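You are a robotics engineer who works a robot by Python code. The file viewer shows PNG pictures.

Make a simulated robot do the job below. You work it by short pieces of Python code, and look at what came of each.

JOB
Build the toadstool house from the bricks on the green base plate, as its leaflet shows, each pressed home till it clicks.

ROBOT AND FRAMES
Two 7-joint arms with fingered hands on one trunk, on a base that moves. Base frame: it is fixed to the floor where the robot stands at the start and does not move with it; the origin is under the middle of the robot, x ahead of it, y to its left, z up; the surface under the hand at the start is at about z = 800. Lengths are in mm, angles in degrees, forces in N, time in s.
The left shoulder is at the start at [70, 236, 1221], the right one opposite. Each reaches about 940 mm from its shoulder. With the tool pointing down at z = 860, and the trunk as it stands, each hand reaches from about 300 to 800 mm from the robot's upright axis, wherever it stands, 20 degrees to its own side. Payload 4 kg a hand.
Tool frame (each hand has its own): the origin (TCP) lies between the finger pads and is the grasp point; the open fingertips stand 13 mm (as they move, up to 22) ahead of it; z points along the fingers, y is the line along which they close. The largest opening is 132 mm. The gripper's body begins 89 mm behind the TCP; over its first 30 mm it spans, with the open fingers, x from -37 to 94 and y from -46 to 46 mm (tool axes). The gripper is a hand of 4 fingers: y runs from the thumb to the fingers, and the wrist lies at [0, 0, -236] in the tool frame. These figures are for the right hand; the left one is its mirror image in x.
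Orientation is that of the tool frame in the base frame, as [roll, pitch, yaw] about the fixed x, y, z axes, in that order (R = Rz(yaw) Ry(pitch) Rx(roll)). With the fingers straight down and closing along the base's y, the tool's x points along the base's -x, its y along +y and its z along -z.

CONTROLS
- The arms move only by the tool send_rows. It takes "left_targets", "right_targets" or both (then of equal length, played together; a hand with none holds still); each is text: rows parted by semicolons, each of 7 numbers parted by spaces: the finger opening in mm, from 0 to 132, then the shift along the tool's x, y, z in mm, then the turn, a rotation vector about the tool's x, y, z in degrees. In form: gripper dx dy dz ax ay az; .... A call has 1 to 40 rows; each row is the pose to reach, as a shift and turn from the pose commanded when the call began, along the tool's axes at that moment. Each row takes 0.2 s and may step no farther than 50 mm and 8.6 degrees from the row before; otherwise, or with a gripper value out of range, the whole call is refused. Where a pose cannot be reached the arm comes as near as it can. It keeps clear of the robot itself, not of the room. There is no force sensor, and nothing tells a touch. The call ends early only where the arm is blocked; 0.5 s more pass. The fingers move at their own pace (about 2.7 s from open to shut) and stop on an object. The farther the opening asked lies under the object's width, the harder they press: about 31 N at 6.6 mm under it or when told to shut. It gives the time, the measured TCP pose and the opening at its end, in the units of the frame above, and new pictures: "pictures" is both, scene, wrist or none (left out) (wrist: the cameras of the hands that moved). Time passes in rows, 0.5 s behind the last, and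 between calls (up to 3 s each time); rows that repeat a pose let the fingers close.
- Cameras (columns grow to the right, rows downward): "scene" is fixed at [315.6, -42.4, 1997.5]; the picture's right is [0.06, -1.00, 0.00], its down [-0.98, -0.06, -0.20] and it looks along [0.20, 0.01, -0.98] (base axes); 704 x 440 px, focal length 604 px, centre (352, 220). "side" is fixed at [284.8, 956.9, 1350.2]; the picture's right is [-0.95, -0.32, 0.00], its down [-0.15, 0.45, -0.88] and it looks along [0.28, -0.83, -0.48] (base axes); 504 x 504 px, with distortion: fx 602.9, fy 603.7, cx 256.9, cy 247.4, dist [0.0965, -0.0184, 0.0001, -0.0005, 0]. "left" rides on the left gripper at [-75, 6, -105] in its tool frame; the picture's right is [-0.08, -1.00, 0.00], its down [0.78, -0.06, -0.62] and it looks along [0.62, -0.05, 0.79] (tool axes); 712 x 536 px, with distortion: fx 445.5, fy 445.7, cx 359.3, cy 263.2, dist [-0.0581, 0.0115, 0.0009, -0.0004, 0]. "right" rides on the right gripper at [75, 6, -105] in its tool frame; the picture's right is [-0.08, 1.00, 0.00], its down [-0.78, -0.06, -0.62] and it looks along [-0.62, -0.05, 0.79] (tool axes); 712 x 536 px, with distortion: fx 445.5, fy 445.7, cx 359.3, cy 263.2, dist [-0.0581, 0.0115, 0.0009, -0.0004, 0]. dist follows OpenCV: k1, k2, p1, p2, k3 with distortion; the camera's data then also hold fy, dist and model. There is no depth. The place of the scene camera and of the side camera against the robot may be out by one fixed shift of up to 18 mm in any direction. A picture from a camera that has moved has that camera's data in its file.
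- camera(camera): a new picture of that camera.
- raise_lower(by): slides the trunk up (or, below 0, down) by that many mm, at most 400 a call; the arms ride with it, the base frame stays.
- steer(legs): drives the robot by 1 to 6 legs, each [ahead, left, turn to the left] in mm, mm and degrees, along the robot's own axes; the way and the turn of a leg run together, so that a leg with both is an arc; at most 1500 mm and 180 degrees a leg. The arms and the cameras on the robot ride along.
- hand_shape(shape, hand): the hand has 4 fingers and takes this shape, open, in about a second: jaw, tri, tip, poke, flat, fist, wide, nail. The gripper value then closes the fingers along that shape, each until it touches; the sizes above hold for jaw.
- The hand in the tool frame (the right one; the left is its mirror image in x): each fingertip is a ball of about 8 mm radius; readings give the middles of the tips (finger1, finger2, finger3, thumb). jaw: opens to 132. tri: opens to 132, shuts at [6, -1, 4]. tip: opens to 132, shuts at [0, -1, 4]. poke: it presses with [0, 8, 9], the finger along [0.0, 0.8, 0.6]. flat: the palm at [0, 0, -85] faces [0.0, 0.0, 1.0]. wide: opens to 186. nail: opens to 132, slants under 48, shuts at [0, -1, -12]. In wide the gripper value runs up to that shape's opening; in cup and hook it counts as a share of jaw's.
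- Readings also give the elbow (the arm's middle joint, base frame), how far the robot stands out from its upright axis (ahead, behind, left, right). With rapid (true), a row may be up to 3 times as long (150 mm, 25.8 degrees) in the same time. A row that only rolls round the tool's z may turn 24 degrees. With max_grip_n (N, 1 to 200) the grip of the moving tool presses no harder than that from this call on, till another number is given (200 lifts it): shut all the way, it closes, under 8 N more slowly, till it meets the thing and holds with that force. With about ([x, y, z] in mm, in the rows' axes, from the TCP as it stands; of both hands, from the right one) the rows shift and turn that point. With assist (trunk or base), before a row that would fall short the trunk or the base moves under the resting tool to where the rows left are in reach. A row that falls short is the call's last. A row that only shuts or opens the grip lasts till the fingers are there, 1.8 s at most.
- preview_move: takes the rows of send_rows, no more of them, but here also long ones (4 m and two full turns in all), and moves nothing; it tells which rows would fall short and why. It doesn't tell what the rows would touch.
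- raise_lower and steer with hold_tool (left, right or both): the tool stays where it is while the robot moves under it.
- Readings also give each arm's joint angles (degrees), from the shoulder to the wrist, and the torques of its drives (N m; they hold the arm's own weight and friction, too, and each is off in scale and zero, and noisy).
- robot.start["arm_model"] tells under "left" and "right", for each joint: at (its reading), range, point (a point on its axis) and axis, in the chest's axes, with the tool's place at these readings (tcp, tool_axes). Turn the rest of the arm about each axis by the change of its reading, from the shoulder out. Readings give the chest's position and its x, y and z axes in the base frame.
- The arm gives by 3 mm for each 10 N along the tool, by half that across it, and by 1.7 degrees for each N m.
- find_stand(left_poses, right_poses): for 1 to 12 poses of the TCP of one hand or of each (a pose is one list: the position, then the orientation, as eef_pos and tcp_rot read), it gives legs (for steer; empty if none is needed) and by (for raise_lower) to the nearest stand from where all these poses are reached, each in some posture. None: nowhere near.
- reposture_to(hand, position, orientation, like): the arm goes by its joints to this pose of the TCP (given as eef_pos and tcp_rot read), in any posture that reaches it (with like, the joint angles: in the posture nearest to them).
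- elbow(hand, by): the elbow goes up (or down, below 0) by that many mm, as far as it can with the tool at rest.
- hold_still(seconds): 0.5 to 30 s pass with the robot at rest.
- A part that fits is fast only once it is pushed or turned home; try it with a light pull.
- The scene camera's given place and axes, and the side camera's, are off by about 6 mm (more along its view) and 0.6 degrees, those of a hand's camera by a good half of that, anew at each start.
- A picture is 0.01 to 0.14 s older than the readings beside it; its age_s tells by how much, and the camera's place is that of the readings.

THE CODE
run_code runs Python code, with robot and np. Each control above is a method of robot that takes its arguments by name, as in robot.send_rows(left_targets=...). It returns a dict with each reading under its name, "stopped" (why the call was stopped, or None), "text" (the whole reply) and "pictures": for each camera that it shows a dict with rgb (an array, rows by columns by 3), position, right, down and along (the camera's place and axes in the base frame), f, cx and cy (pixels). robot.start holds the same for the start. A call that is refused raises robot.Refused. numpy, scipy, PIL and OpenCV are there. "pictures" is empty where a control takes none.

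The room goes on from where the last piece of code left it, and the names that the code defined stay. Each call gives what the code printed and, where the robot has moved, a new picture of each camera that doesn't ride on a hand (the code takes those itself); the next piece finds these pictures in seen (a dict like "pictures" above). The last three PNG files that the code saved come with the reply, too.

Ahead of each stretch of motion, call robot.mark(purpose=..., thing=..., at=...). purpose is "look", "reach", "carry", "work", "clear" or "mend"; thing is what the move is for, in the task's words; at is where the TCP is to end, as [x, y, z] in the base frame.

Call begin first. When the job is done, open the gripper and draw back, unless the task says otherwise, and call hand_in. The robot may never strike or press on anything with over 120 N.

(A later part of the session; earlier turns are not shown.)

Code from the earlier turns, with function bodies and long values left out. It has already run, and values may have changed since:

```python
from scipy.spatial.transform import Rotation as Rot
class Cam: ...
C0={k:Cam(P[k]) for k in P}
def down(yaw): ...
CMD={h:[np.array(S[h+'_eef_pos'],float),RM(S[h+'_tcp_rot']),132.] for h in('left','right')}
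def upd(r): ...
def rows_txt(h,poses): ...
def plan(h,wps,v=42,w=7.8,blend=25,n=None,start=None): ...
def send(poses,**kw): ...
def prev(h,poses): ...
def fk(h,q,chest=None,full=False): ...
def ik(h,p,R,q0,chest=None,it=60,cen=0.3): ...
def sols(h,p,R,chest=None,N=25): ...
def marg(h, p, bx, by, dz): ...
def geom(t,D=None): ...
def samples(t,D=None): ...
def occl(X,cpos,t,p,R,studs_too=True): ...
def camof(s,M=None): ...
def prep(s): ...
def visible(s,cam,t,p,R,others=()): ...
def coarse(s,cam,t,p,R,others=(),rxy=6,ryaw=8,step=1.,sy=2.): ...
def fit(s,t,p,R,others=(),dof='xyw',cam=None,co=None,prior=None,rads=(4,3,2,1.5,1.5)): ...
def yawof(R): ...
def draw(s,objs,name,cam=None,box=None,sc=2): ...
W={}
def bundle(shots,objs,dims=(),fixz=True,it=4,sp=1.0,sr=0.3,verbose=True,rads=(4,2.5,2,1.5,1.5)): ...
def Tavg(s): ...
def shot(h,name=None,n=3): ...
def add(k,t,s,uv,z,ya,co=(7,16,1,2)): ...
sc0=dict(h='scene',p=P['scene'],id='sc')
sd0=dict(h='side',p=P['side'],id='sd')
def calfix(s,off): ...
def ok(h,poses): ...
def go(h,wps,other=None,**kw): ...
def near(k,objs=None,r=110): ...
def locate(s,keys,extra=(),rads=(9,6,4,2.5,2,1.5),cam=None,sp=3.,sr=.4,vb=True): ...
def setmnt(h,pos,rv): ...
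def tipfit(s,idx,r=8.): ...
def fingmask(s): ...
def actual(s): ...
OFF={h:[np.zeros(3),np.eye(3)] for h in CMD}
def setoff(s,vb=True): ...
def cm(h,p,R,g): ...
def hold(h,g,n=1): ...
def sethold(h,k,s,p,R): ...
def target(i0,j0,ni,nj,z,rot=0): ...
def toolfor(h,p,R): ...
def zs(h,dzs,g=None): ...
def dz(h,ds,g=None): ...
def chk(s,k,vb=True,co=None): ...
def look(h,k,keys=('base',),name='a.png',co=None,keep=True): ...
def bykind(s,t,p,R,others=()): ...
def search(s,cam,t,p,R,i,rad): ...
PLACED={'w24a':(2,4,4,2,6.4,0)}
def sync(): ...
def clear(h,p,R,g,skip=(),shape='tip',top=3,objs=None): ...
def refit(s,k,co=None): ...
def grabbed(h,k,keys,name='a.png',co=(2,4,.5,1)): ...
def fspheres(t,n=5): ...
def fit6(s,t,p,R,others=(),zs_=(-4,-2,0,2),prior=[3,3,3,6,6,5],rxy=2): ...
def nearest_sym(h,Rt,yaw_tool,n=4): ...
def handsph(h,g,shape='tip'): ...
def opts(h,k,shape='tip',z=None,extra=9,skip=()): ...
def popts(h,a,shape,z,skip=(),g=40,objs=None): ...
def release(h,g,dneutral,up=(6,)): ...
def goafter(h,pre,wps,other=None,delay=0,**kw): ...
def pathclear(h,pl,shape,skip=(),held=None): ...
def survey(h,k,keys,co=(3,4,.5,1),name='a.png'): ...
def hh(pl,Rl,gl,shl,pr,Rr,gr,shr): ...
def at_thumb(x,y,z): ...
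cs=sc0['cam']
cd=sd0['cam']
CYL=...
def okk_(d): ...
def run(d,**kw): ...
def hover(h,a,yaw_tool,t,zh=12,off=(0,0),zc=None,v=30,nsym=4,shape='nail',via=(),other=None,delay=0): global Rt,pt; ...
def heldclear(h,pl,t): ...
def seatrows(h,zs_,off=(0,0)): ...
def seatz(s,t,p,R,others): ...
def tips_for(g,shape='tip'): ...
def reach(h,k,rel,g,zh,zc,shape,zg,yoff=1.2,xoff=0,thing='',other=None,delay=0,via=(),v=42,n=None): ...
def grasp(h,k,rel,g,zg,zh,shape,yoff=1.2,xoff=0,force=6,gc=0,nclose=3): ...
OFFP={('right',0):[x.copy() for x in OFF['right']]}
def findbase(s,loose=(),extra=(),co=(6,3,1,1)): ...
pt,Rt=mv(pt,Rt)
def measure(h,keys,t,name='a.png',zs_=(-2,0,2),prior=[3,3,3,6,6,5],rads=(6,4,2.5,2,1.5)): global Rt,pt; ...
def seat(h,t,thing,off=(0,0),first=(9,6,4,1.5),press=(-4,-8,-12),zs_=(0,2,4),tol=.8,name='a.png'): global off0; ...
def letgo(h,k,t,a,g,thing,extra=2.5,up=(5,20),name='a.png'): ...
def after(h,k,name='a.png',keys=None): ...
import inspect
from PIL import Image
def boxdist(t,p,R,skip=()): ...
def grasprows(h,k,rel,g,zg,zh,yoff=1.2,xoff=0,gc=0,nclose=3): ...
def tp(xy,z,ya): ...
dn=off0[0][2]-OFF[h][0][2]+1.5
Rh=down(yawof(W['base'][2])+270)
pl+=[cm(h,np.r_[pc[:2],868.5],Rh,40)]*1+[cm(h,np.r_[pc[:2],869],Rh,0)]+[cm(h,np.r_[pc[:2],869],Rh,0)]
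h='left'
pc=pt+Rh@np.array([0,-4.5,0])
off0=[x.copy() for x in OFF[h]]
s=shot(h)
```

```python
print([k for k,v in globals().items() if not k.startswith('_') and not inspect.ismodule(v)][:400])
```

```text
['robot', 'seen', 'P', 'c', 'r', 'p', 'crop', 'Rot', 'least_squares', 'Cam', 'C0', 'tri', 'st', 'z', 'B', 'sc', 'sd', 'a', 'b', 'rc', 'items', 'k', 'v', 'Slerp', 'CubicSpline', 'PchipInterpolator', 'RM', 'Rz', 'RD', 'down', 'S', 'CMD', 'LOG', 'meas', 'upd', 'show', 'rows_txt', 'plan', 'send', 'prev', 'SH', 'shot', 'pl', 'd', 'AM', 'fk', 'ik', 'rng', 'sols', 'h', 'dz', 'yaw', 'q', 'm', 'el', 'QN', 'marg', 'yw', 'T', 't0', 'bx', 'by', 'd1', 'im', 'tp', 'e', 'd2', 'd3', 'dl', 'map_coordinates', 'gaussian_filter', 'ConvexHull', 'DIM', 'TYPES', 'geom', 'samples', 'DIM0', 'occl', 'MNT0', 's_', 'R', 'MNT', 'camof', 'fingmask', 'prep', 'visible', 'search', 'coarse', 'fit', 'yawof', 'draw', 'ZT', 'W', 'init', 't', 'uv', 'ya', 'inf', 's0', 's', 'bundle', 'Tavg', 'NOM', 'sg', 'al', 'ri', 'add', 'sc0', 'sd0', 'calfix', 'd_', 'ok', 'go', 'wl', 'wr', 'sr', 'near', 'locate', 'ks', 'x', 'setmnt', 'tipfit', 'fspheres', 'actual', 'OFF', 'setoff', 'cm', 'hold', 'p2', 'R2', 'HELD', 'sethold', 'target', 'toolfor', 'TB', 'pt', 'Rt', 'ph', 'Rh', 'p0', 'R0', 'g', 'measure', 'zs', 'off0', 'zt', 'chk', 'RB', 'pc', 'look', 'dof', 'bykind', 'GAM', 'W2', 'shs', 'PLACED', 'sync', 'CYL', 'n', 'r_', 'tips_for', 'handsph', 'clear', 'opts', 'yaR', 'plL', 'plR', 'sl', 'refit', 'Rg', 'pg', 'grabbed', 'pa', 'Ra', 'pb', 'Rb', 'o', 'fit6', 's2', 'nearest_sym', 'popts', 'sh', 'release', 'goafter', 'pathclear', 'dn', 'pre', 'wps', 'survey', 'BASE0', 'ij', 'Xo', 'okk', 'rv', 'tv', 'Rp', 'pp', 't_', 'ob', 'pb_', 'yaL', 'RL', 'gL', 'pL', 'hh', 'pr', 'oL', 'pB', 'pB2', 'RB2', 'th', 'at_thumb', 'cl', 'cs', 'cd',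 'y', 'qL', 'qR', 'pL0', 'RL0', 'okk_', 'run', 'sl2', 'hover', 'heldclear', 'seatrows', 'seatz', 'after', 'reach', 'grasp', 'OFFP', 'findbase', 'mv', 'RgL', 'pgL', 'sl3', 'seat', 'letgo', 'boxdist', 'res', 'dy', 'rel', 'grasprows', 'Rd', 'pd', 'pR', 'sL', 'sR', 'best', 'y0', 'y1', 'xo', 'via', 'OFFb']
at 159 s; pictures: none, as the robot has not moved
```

```python
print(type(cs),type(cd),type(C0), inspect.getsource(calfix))
from PIL import ImageDraw
def ov(img,cam,box,scl,name):
    im=Image.fromarray(np.uint8(np.clip(img,0,255))).crop(box).resize(((box[2]-box[0])*scl,(box[3]-box[1])*scl),Image.LANCZOS); d=ImageDraw.Draw(im)
    def P_(X,col):
        for u,v in cam.proj(np.array(X,float)): u=(u+.5-box[0])*scl; v=(v+.5-box[1])*scl; d.ellipse([u-1,v-1,u+1,v+1],fill=col)
    a=np.linspace(0,6.28,40)
    for n,cx,cy,cr,cz in CYL: P_(np.c_[cx+cr*np.cos(a),cy+cr*np.sin(a),np.full(40,cz)],'red')
    for k,(t,p,R) in W.items(): P_(geom(t)[0]@R.T+p,'cyan')
    u=np.linspace(0,1,50)
    for z,col in((816,'yellow'),(800,'white')):
        P_(np.c_[635+234*u,256+0*u,z+0*u],col); P_(np.c_[635+0*u,256+226*u,z+0*u],col); P_(np.c_[869+0*u,256+226*u,z+0*u],col)
    P_(np.c_[789+214*.027+u*70,119+0*u,800+200*u],'magenta')
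    for x in(900,920,940): P_(np.c_[x+0*u,100+300*u,800+0*u],'orange')
    im.save(name)
ov(sc0['p']['rgb'],cs if isinstance(cs,Cam) else Cam(sc0['p']),(170,20,330,200),6,'a.png')
ov(sd0['p']['rgb'],cd if isinstance(cd,Cam) else Cam(sd0['p']),(30,170,230,370),5,'b.png')
```

```text
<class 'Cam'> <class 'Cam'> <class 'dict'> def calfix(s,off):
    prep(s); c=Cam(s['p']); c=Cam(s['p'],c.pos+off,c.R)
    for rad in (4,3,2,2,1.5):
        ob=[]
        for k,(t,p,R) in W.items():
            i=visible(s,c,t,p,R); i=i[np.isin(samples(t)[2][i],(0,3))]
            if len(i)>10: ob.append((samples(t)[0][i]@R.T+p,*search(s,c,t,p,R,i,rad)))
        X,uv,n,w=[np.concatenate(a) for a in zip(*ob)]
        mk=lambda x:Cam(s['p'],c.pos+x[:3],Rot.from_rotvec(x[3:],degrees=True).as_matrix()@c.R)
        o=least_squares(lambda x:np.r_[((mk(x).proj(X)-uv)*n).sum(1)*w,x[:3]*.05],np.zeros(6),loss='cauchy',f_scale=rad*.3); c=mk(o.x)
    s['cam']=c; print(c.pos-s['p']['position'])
at 159 s; pictures: a.png, b.png
```

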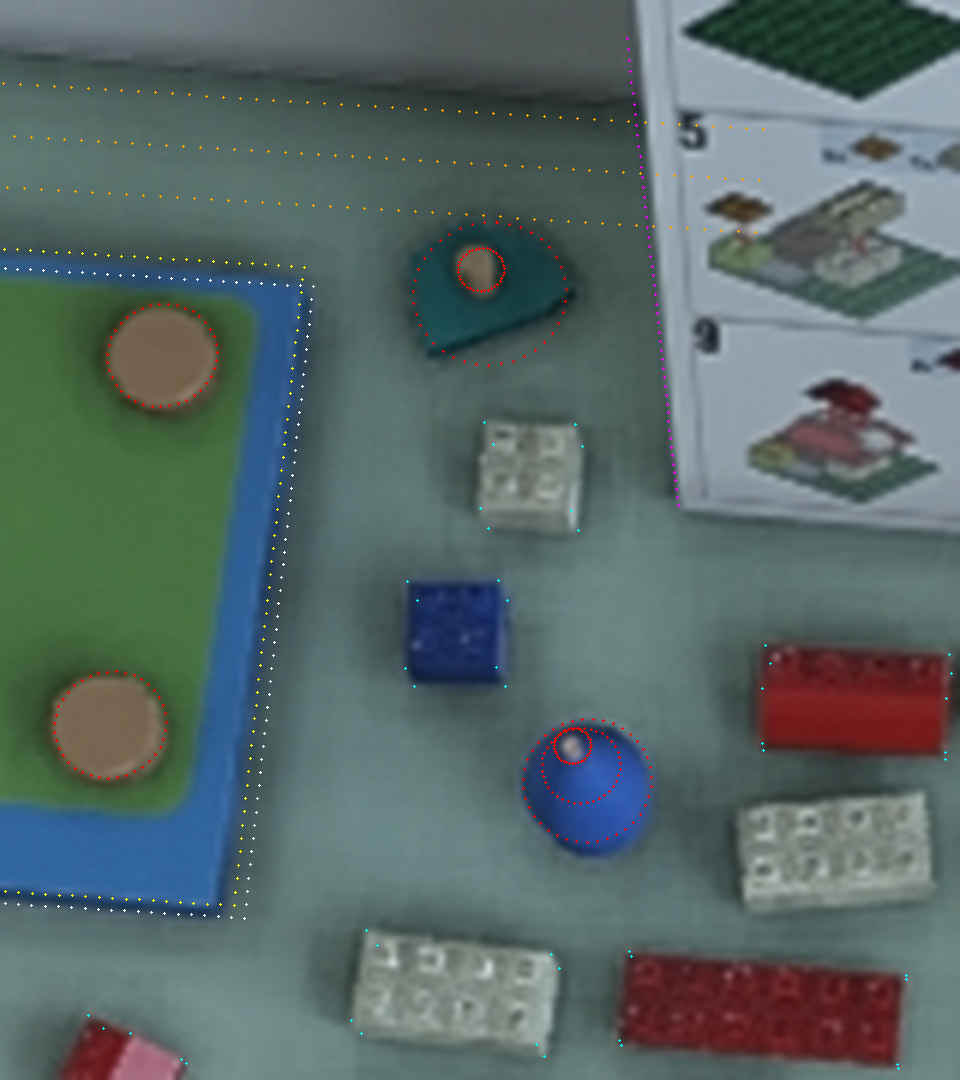

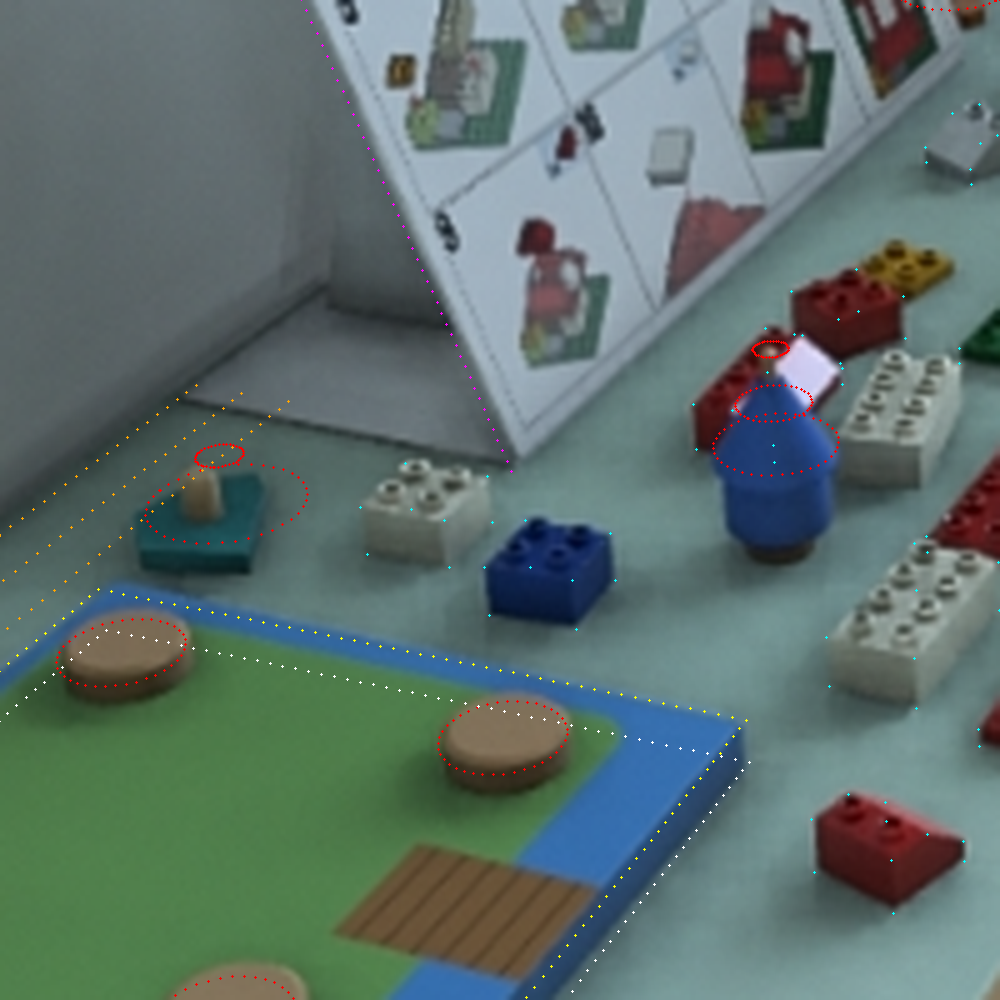

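```python
for i_,c_ in enumerate(CYL):
    if abs(c_[2]-190.2)<1: CYL[i_]=('puz',869,192,27,811.5) if c_[0]=='puz' else ('knob',869,192.5,7,826)
t,p,R=W['w22b']
for ya in(272,277,282,287):
    Rg=down(ya); print(ya,clear('left',p+Rg@np.array([0,1,0])+[0,0,21.7],Rg,41,skip=['w22b'],shape='tip'))
h='left'; p0,R0,g=CMD[h]
robot.mark(purpose='clear',thing='second brown 2x2 brick',at=[600.,-30.,895.])
pl=[(p0+[0,0,9],R0,0),(p0+[0,0,22],R0,10),(p0+[4,8,38],down(181),25),(p0+[10,22,47],down(187),40)]
run({h:pl})
r=robot.hand_shape(shape='tip',hand='left'); upd(r); CMD[h][2]=132
s=after(h,'br_b')
```

```text
272 [(1.5, 'knob', 'f1'), (3.7, 'blue', 'th'), (5.2, 'puz', 'f1')]
277 [(2.3, 'knob', 'f1'), (3.2, 'leaflet', 'body'), (5.2, 'puz', 'f1')]
282 [(-2.9, 'leaflet', 'body'), (5.2, 'puz', 'f1'), (5.4, 'knob', 'f1')]
287 [(-9.0, 'leaflet', 'body'), (5.4, 'puz', 'f1'), (10.0, 'knob', 'f1')]
left t 160.3 pos [600.1 -33.3 898.4] err [-1.3  -0.03  0.84] rot err [ 0.02 -0.2   0.  ] grip 28.3 stopped None
locate n 1350 / 1461 rms 0.47 shift [-0.3   0.78  0.44 -0.19 -0.02 -0.33] mount [ -70.7     7.39 -100.34] [ 0.01 -0.47  0.43]
actual [600.04 -33.19 899.17] cmd-actual [ 1.36 -0.08 -1.61] [0.18 0.13 0.4 ]
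z: dz 0.08 tilt [0. 0.] rms 0.67 n 164 | zuv: dz -0.03 tilt [-0.27 -0.56] rms 0.51 n 165
[-22.3  94.6  -7.7  -0.8  73.1   6.2  22.5  96.2  -6.8  -0.6 -72.5   5.8]
at 161 s; pictures: scene, side, a.png
```

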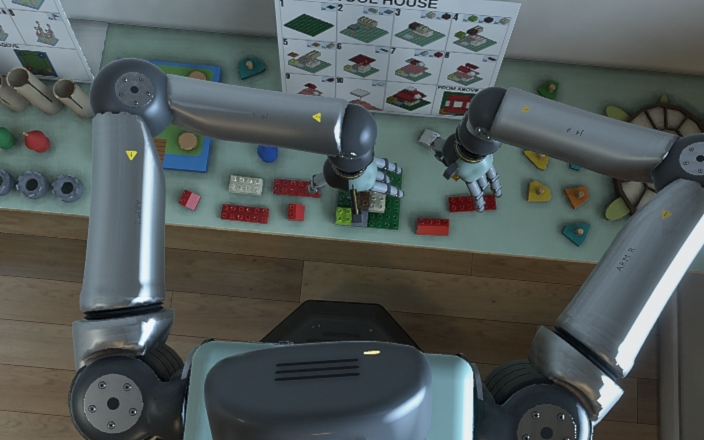

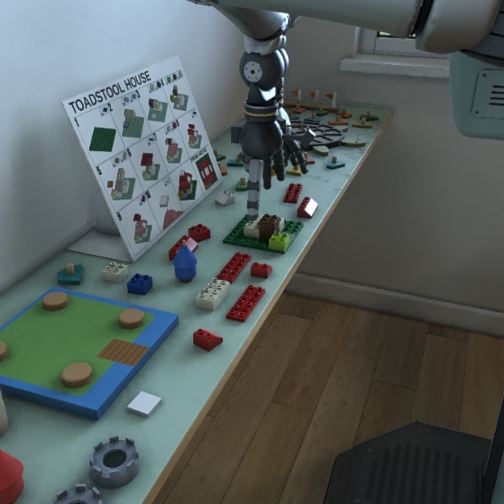

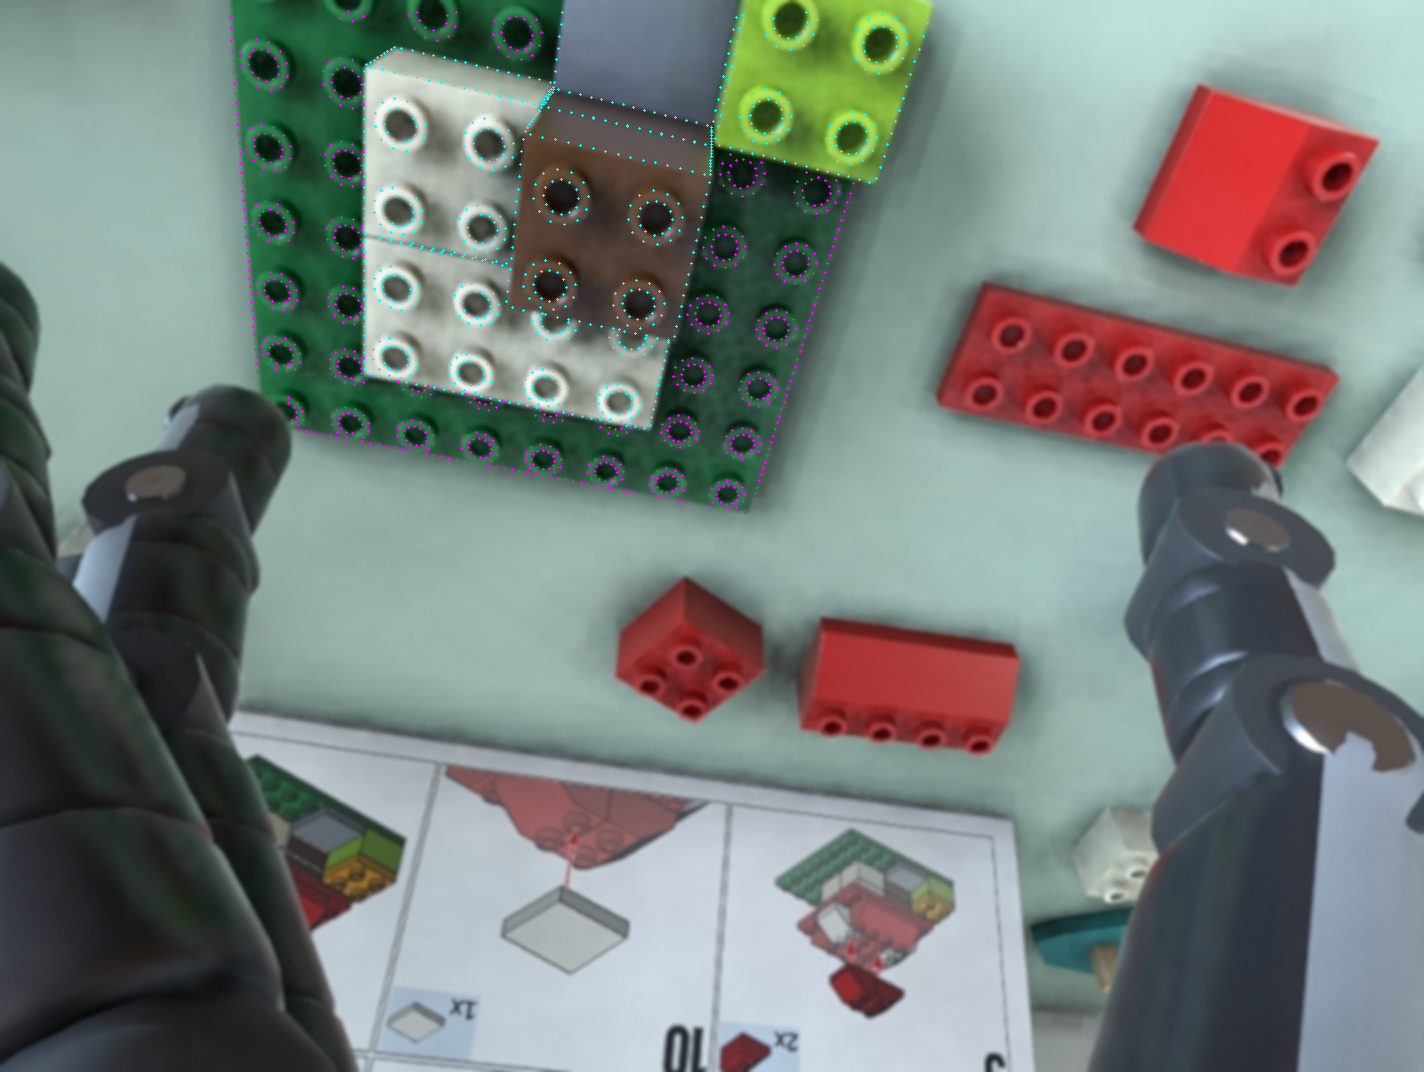

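```python
def Rx(a): return Rot.from_euler('x',a,degrees=True).as_matrix()
def Ry(a): return Rot.from_euler('y',a,degrees=True).as_matrix()
t,p,R=W['w22b']
for ya in(272,275,278):
  for tl in(-3,-4,-5):
    Rg=down(ya)@Rx(tl); print(ya,tl,clear('left',p+Rg@np.array([0,1.5,0])+[0,0,21],Rg,40,skip=['w22b'],shape='tip'))
h='left'; Rg=down(276)@Rx(-4); pg=p+Rg@np.array([0,1.5,0])
OFFP[('left',177)]=[x.copy() for x in OFF[h]]
OFF[h]=[np.array([2.,0,0]),np.eye(3)]
wps=[cm(h,[640,60,915],down(222),40),cm(h,[725,175,912],down(262)@Rx(-2),40),cm(h,np.r_[pg[:2]+[-8,4],895],Rg,40),cm(h,np.r_[pg[:2],852],Rg,40)]
pl=plan(h,wps,blend=22); pathclear(h,pl,'tip'); print(len(pl)); okk_({h:pl})
for q in pl: print(q[0].round(),round(q[2]),clear(h,q[0]-OFF[h][0],q[1],max(q[2],60),shape='tip',top=1))
```

```text
272 -3 [(2.6, 'blue', 'th'), (4.3, 'knob', 'f1'), (9.4, 'puz', 'f1')]
272 -4 [(2.2, 'blue', 'th'), (5.4, 'knob', 'f1'), (11.0, 'puz', 'f1')]
272 -5 [(1.9, 'blue', 'th'), (6.2, 'knob', 'f1'), (11.9, 'puz', 'f2')]
275 -3 [(3.8, 'blue', 'th'), (4.5, 'knob', 'f1'), (9.4, 'puz', 'f1')]
275 -4 [(3.5, 'blue', 'th'), (5.4, 'knob', 'f1'), (11.0, 'puz', 'f2')]
275 -5 [(3.2, 'blue', 'th'), (6.3, 'knob', 'f1'), (11.4, 'puz', 'f2')]
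278 -3 [(5.1, 'blue', 'th'), (5.4, 'knob', 'f1'), (6.7, 'leaflet', 'body')]
278 -4 [(4.8, 'blue', 'th'), (6.3, 'knob', 'f1'), (8.4, 'leaflet', 'body')]
278 -5 [(4.6, 'blue', 'th'), (7.1, 'knob', 'f1'), (10.2, 'leaflet', 'body')]
path clearance (13.6, 'leaflet', 'f3', array([724., 169., 912.]))
14
[606. -22. 900.] 121 [(44.4, 'br_b', 'f2')]
[615.  -2. 903.] 101 [(49.8, 'br_b', 'f2')]
[624.  19. 907.] 81 [(63.4, 'br_b', 'f2')]
[633.  39. 911.] 60 [(81.2, 'w24a', 'f3')]
[643.  60. 914.] 40 [(70.7, 'tower', 'th')]
[658.  82. 914.] 40 [(53.2, 'tower', 'th')]
[674. 104. 914.] 40 [(37.4, 'tower', 'th')]
[691. 126. 913.] 40 [(27.2, 'tower', 'th')]
[707. 148. 913.] 40 [(26.5, 'tower', 'th')]
[724. 169. 912.] 40 [(13.6, 'leaflet', 'f3')]
[755. 175. 905.] 40 [(18.7, 'leaflet', 'f3')]
[789. 174. 892.] 40 [(24.3, 'leaflet', 'f3')]
[799. 171. 866.] 40 [(21.3, 'leaflet', 'f3')]
[802. 170. 852.] 40 [(18.7, 'blue', 'th')]
at 161 s; pictures: scene, side
```

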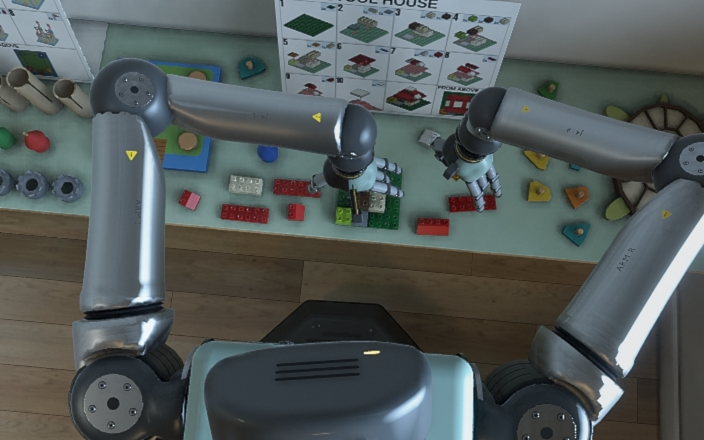

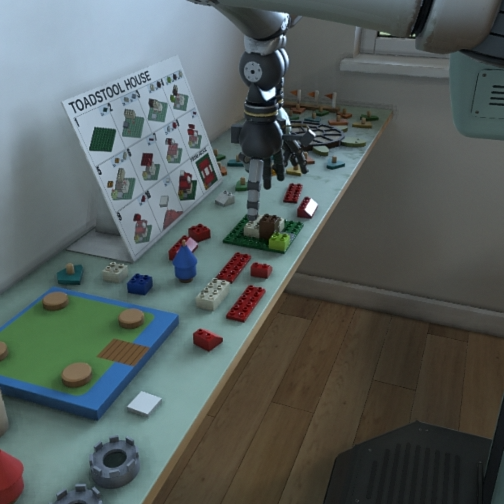

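```python
Rg=down(277)@Rx(-4); pg=p+Rg@np.array([0,1.5,0])
wps=[cm(h,[635,65,915],down(222),40),cm(h,[715,186,912],down(266)@Rx(-2),40),cm(h,np.r_[pg[:2]+[-8,6],895],Rg,40),cm(h,np.r_[pg[:2],850],Rg,40)]
pl=[(a,b,40) for a,b,_ in plan(h,wps,blend=22)]; pathclear(h,pl,'tip')
robot.mark(purpose='reach',thing='second white 2x2 brick',at=[float(pg[0]),float(pg[1]),821.])
run({h:pl})
s=shot(h); prep(s); s['cam']=camof(s)
p2,R2=coarse(s,s['cam'],'b22',*W['w22b'][1:],[],6,4,1,1); print(p2-W['w22b'][1])
sh=p2-W['w22b'][1]; locate(s,['w22b','blue'],cam=Cam(s['p'],s['cam'].pos-sh,s['cam'].R)); setoff(s); refit(s,'w22b',co=(2,3,.5,1)); refit(s,'blue',co=(2,3,.5,1)); print(s['tips'].ravel())
draw(s,[W['w22b'],W['blue']],'a.png',cam=s['cam'])
```

```text
path clearance (16.8, 'w22b', 'th', array([802., 170., 850.]))
left t 165.2 pos [801.2 170.5 850.9] err [-0.68  0.49  0.9 ] rot err [-0.3  -0.04 -0.1 ] grip 40.5 stopped None
[1. 2. 0.]
locate n 192 / 224 rms 1.01 shift [ 0.58  0.12  0.82  0.04 -0.02  0.17] mount [ -72.32    7.62 -100.76] [ 0.18 -0.41 -0.07]
actual [801.09 169.15 852.21] cmd-actual [ 0.79  0.86 -2.21] [ 0.31  0.06 -0.02]
w22b moved [0.3  0.13 0.  ] -2.81 185 0.52
blue moved [ 0.31 -0.31  0.  ] -1.06 38 0.5
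[-23.  102.6 -11.9  -0.7  28.2   5.7  22.9 102.3 -11.5  -0.2 -30.1   2.6]
at 165 s; pictures: scene, side, a.png
```

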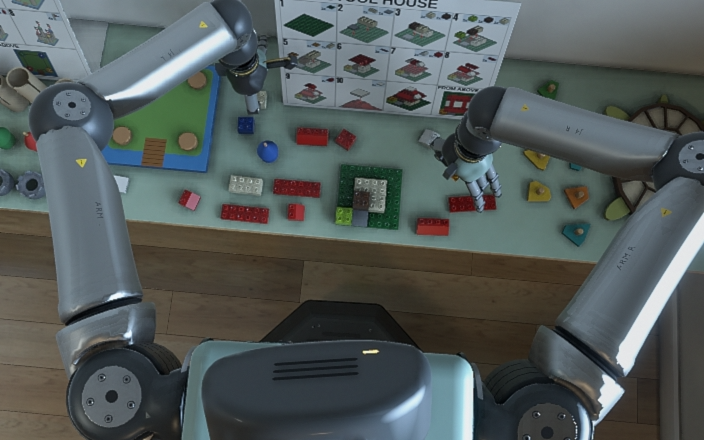

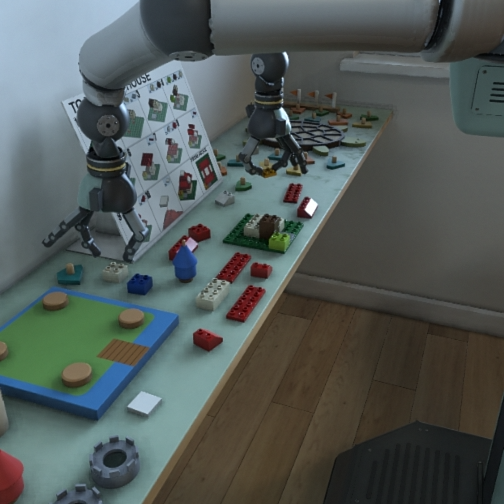

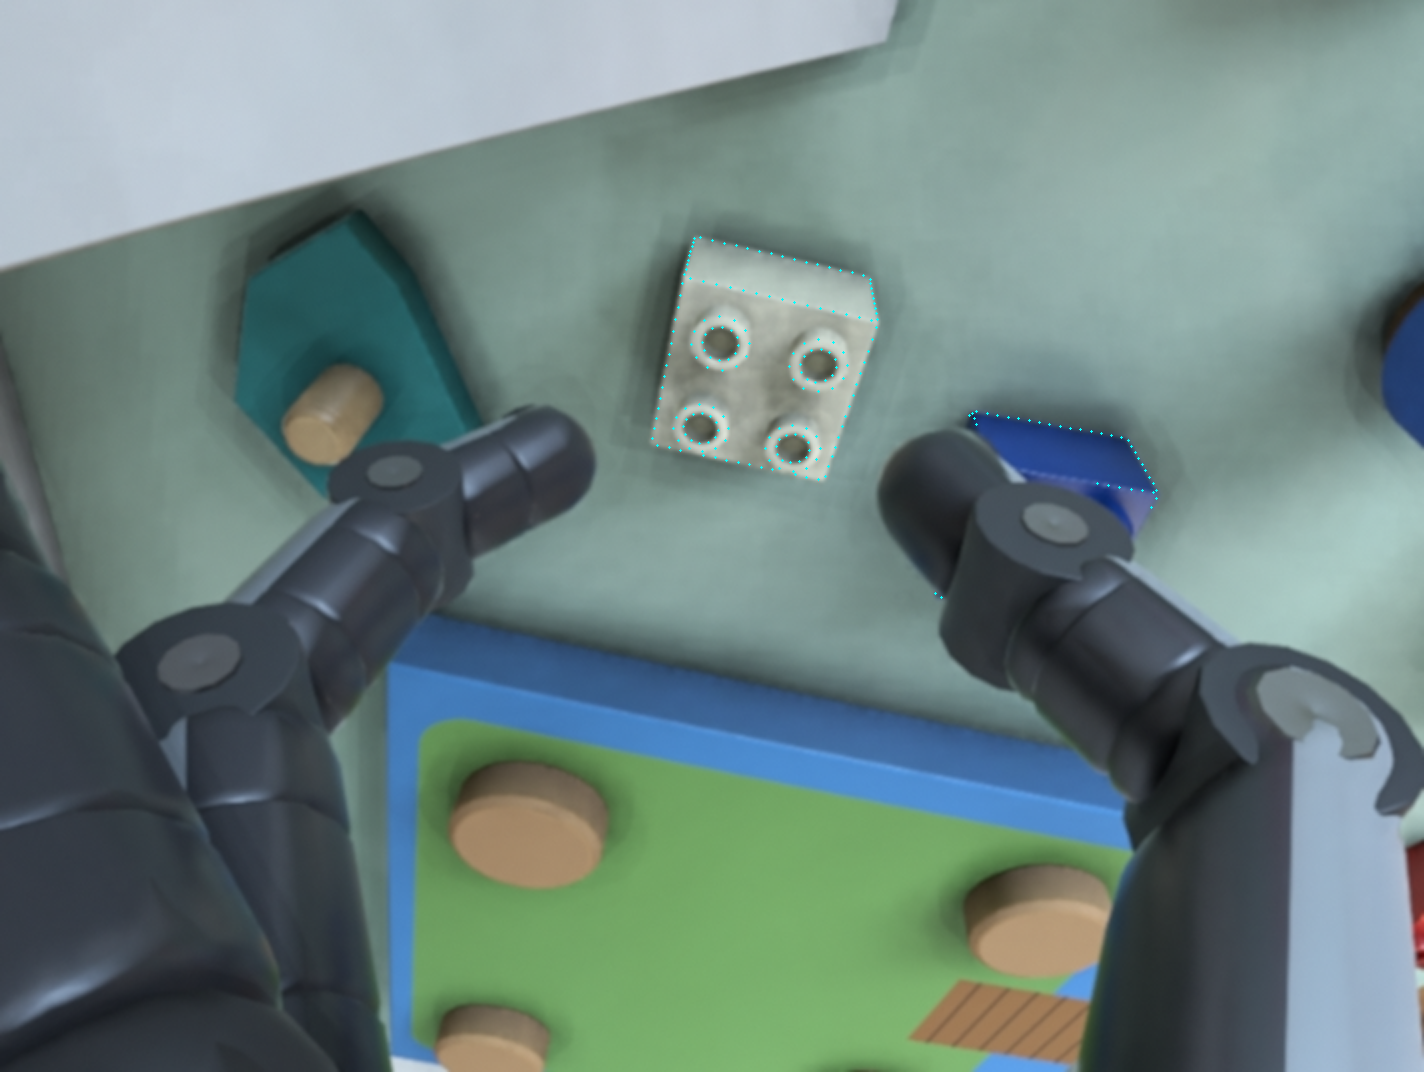

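```python
locate(s,['w22b','blue']); setoff(s)
t,p,R=W['w22b']; Rg=down(276)@Rx(-4); pg=p+[0,0,16.2]-Rg@np.array([0,-1,4.2]); print(pg,clear(h,pg,Rg,40,skip=['w22b'],shape='tip'))
pl=[cm(h,pg+[0,0,z],Rg,40) for z in(21,9,2,0)]; pl+=[(pl[-1][0],pl[-1][1],18)]*2
run({h:pl},max_grip_n=200)
s=shot(h); prep(s); s['cam']=camof(s); pa,Ra=s['T']
p2,R2,inf=fit6(s,'b22',pa+Ra@(Rg.T@(p-pg)),R,zs_=(-1.5,0,1.5),rxy=3); print(inf['n'],inf['rms'],p2); sethold(h,'w22b',s,p2,R2); print(s['tips'].ravel())
draw(s,[['b22',p2,R2]],'a.png',cam=s['cam'])
```

```text
locate n 224 / 226 rms 0.51 shift [-0.19 -1.28  0.54 -0.12  0.08  0.21] mount [ -71.75    7.89 -100.46] [ 0.29 -0.55 -0.12]
actual [801.09 169.48 851.76] cmd-actual [ 0.79  0.53 -1.76] [ 0.46 -0.04 -0.06]
[799.39 170.03 820.46] [(2.9, 'blue', 'th'), (4.9, 'knob', 'f1'), (10.4, 'puz', 'f1')]
left t 167.8 pos [798.  171.1 819.7] err [-2.18  0.54  1.  ] rot err [-0.27  0.16 -0.14] grip 28.0 stopped None
149 0.51 [797.59 171.83 800.55]
in hand [ 1.09 -1.69 19.26] tilt/yaw [-2.63  0.12 -4.45]
[-23.   90.2  -1.8  -0.9  19.4   3.5  22.5  87.9  -1.2   0.3 -22.2   2.6]
at 168 s; pictures: scene, side, a.png
```

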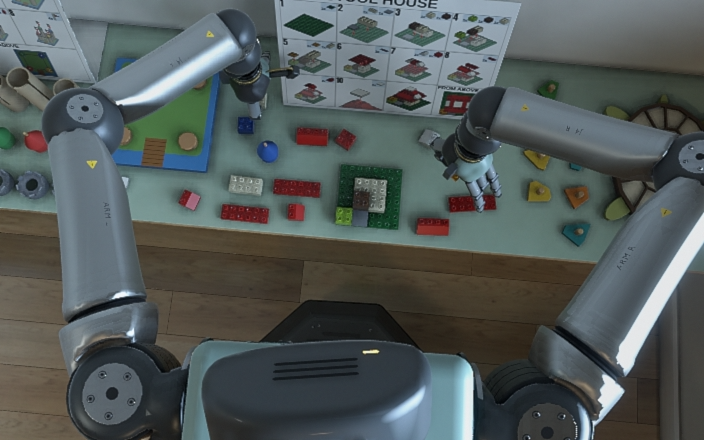

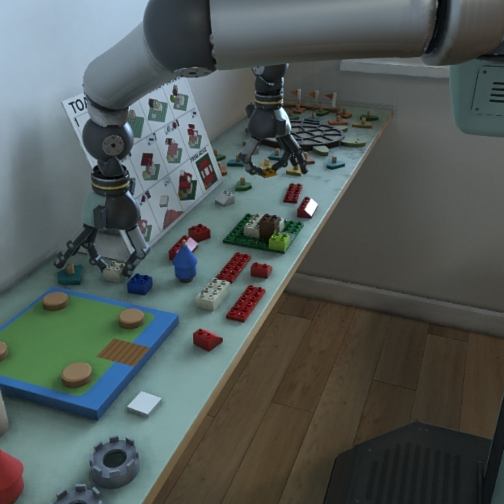

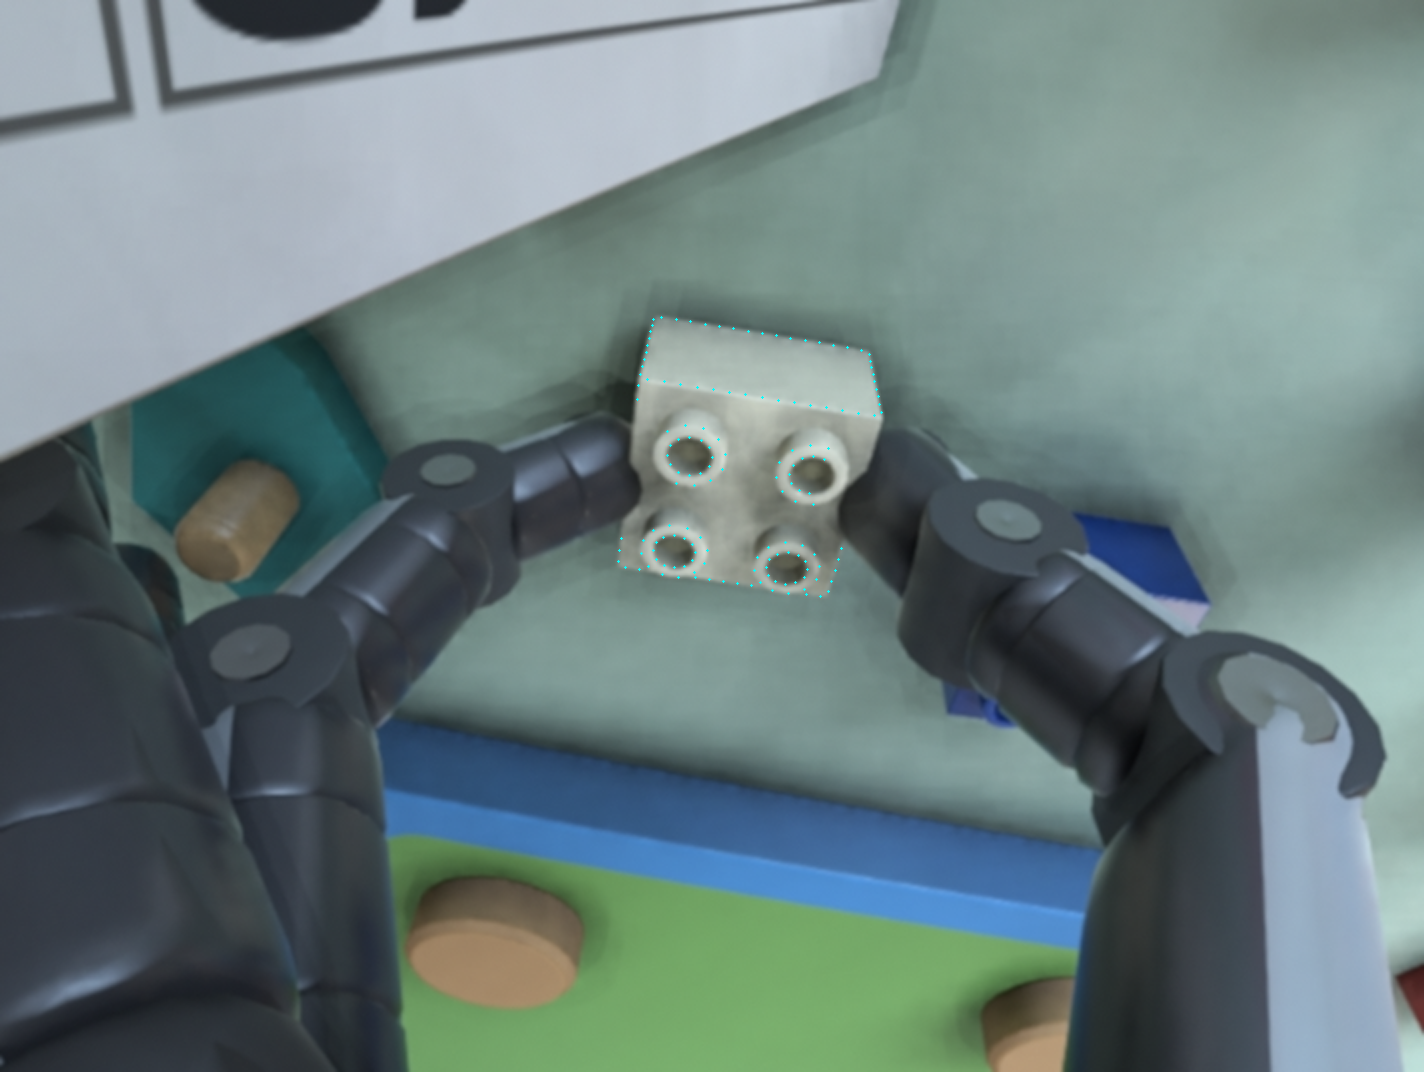

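```python
W.pop('w22b'); p0,R0,g=CMD[h]
via=[(np.array([790,178,895.]),R0,g),(np.array([715,186,918.]),down(264)@Rx(-3),g),(np.array([640,60,918.]),down(220)@Rx(-3),g)]
OFF[h]=[x.copy() for x in OFFP[('left',177)]]
pl=hover(h,(2,4,2,2,25.6),180,'b22',zh=12,off=(0,3),zc=880,shape='tip',via=via,v=42)
print(len(pl),hh(pl[-1][0],pl[-1][1],26,'tip',*CMD['right'][:2],26,'nail'))
robot.mark(purpose='carry',thing='second white 2x2 brick',at=[float(v) for v in toolfor(h,pt,Rt)[0]])
run({h:pl})
s,p2,R2=measure(h,None,'b22')
```

```text
hover [623.81 -60.43 856.93] [  -0.42   -4.06 -177.58]
path clearance (9.9, 'br_b', 'th', array([625., -61., 855.]))
held clearance (3.4, 'br_b', array([624., -60., 857.]))
17 (np.float64(34.3), 'f1', 'th')
left t 171.7 pos [622.5 -60.7 856.3] err [-2.67 -0.19  0.98] rot err [-0.28  0.04  0.14] grip 28.0 stopped None
locate n 944 / 1014 rms 0.56 shift [-0.22  0.51  0.41 -0.11 -0.13 -0.49] mount [ -70.7     7.7  -100.33] [ 0.09 -0.36  0.59]
actual [623.22 -61.48 856.56] cmd-actual [ 1.95  0.97 -1.24] [0.4  0.03 0.42]
fit 129 / 137 0.37
in hand [ 0.93 -1.45 19.18] tilt/yaw [-2.62 -0.12 -4.21]
REL target [ 1.39  2.28 11.72] rot [-0.34 -0.23  0.21] tips [-22.7  85.5   1.6  -0.9  19.4   3.5  22.4  80.3   3.4   0.3 -22.2   2.6]
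at 172 s; pictures: scene, side, a.png
```

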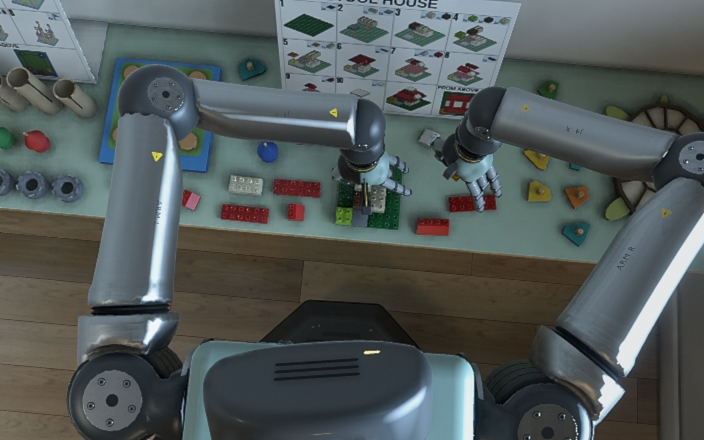

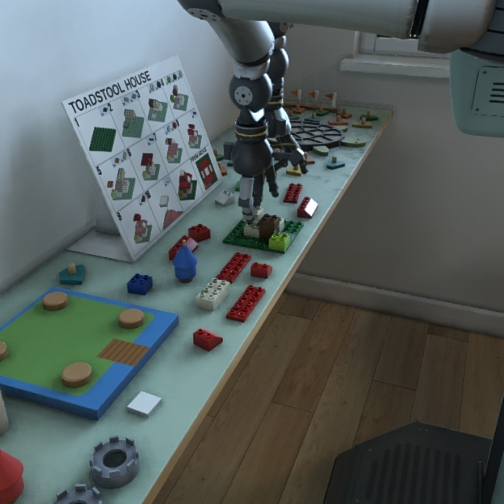

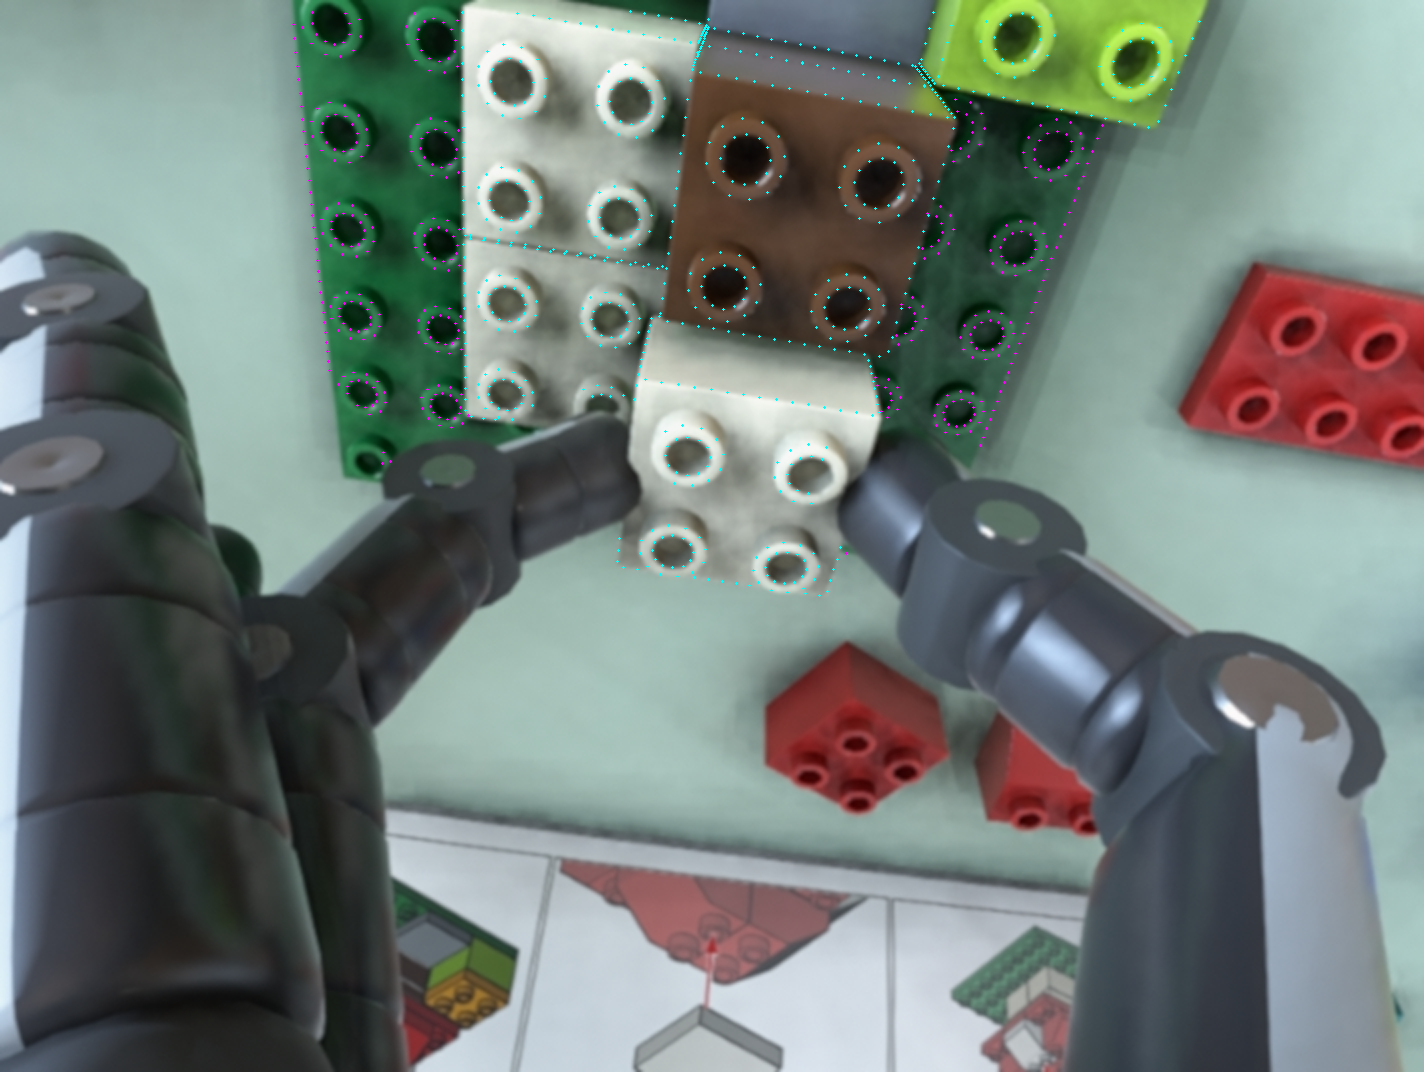

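```python
s,p2,R2=seat(h,'b22','the second white 2x2 brick',off=(0,.25),press=(-4,-8,-11))
```

```text
left t 172.6 pos [620.8 -59.7 847.6] err [-2.27 -0.58  2.52] rot err [-0.38 -0.01  0.25] grip 27.8 stopped None
locate n 904 / 983 rms 0.57 shift [ 0.22  0.12  0.26 -0.11 -0.08 -0.37] mount [ -70.27    8.1  -100.17] [ 0.09 -0.41  0.47]
actual [621.2  -60.08 847.76] cmd-actual [ 1.87  0.96 -2.68] [0.53 0.11 0.15]
fit 116 / 124 0.33
in hand [ 0.87 -1.58 18.98] tilt/yaw [-3.01 -0.29 -4.23]
REL target [-0.11  0.28  3.13] rot [-0.09  0.26  0.24] tips [-22.7  85.5   1.6  -0.9  19.4   3.5  22.4  80.3   3.4   0.3 -22.2   2.6]
force 5
left t 173.6 pos [621.5 -59.5 842.2] err [-1.57 -0.38  8.12] rot err [ 0.03 -0.29  0.15] grip 28.9 stopped None
locate n 869 / 983 rms 0.59 shift [-0.62  0.57  1.3  -0.48 -0.07 -0.29] mount [ -71.09    7.66 -101.22] [-0.29 -0.43  0.39]
actual [621.19 -59.83 843.05] cmd-actual [ 1.88  0.71 -8.96] [0.49 0.32 0.18]
fit 121 / 126 0.43
in hand [ 1.15 -1.24 18.  ] tilt/yaw [-2.86  0.08 -4.18]
REL target [-0.1   0.62 -0.58] rot [0.48 0.16 0.28] tips [-22.7  85.5   1.6  -0.9  19.4   3.5  22.4  80.3   3.4  -0.5 -23.6   2.3]
force 26
z: dz -0.01 tilt [0. 0.] rms 0.47 n 120 | zuv: dz -0.10 tilt [-0.17 -0.01] rms 0.48 n 121
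at 174 s; pictures: scene, side, a.png
```

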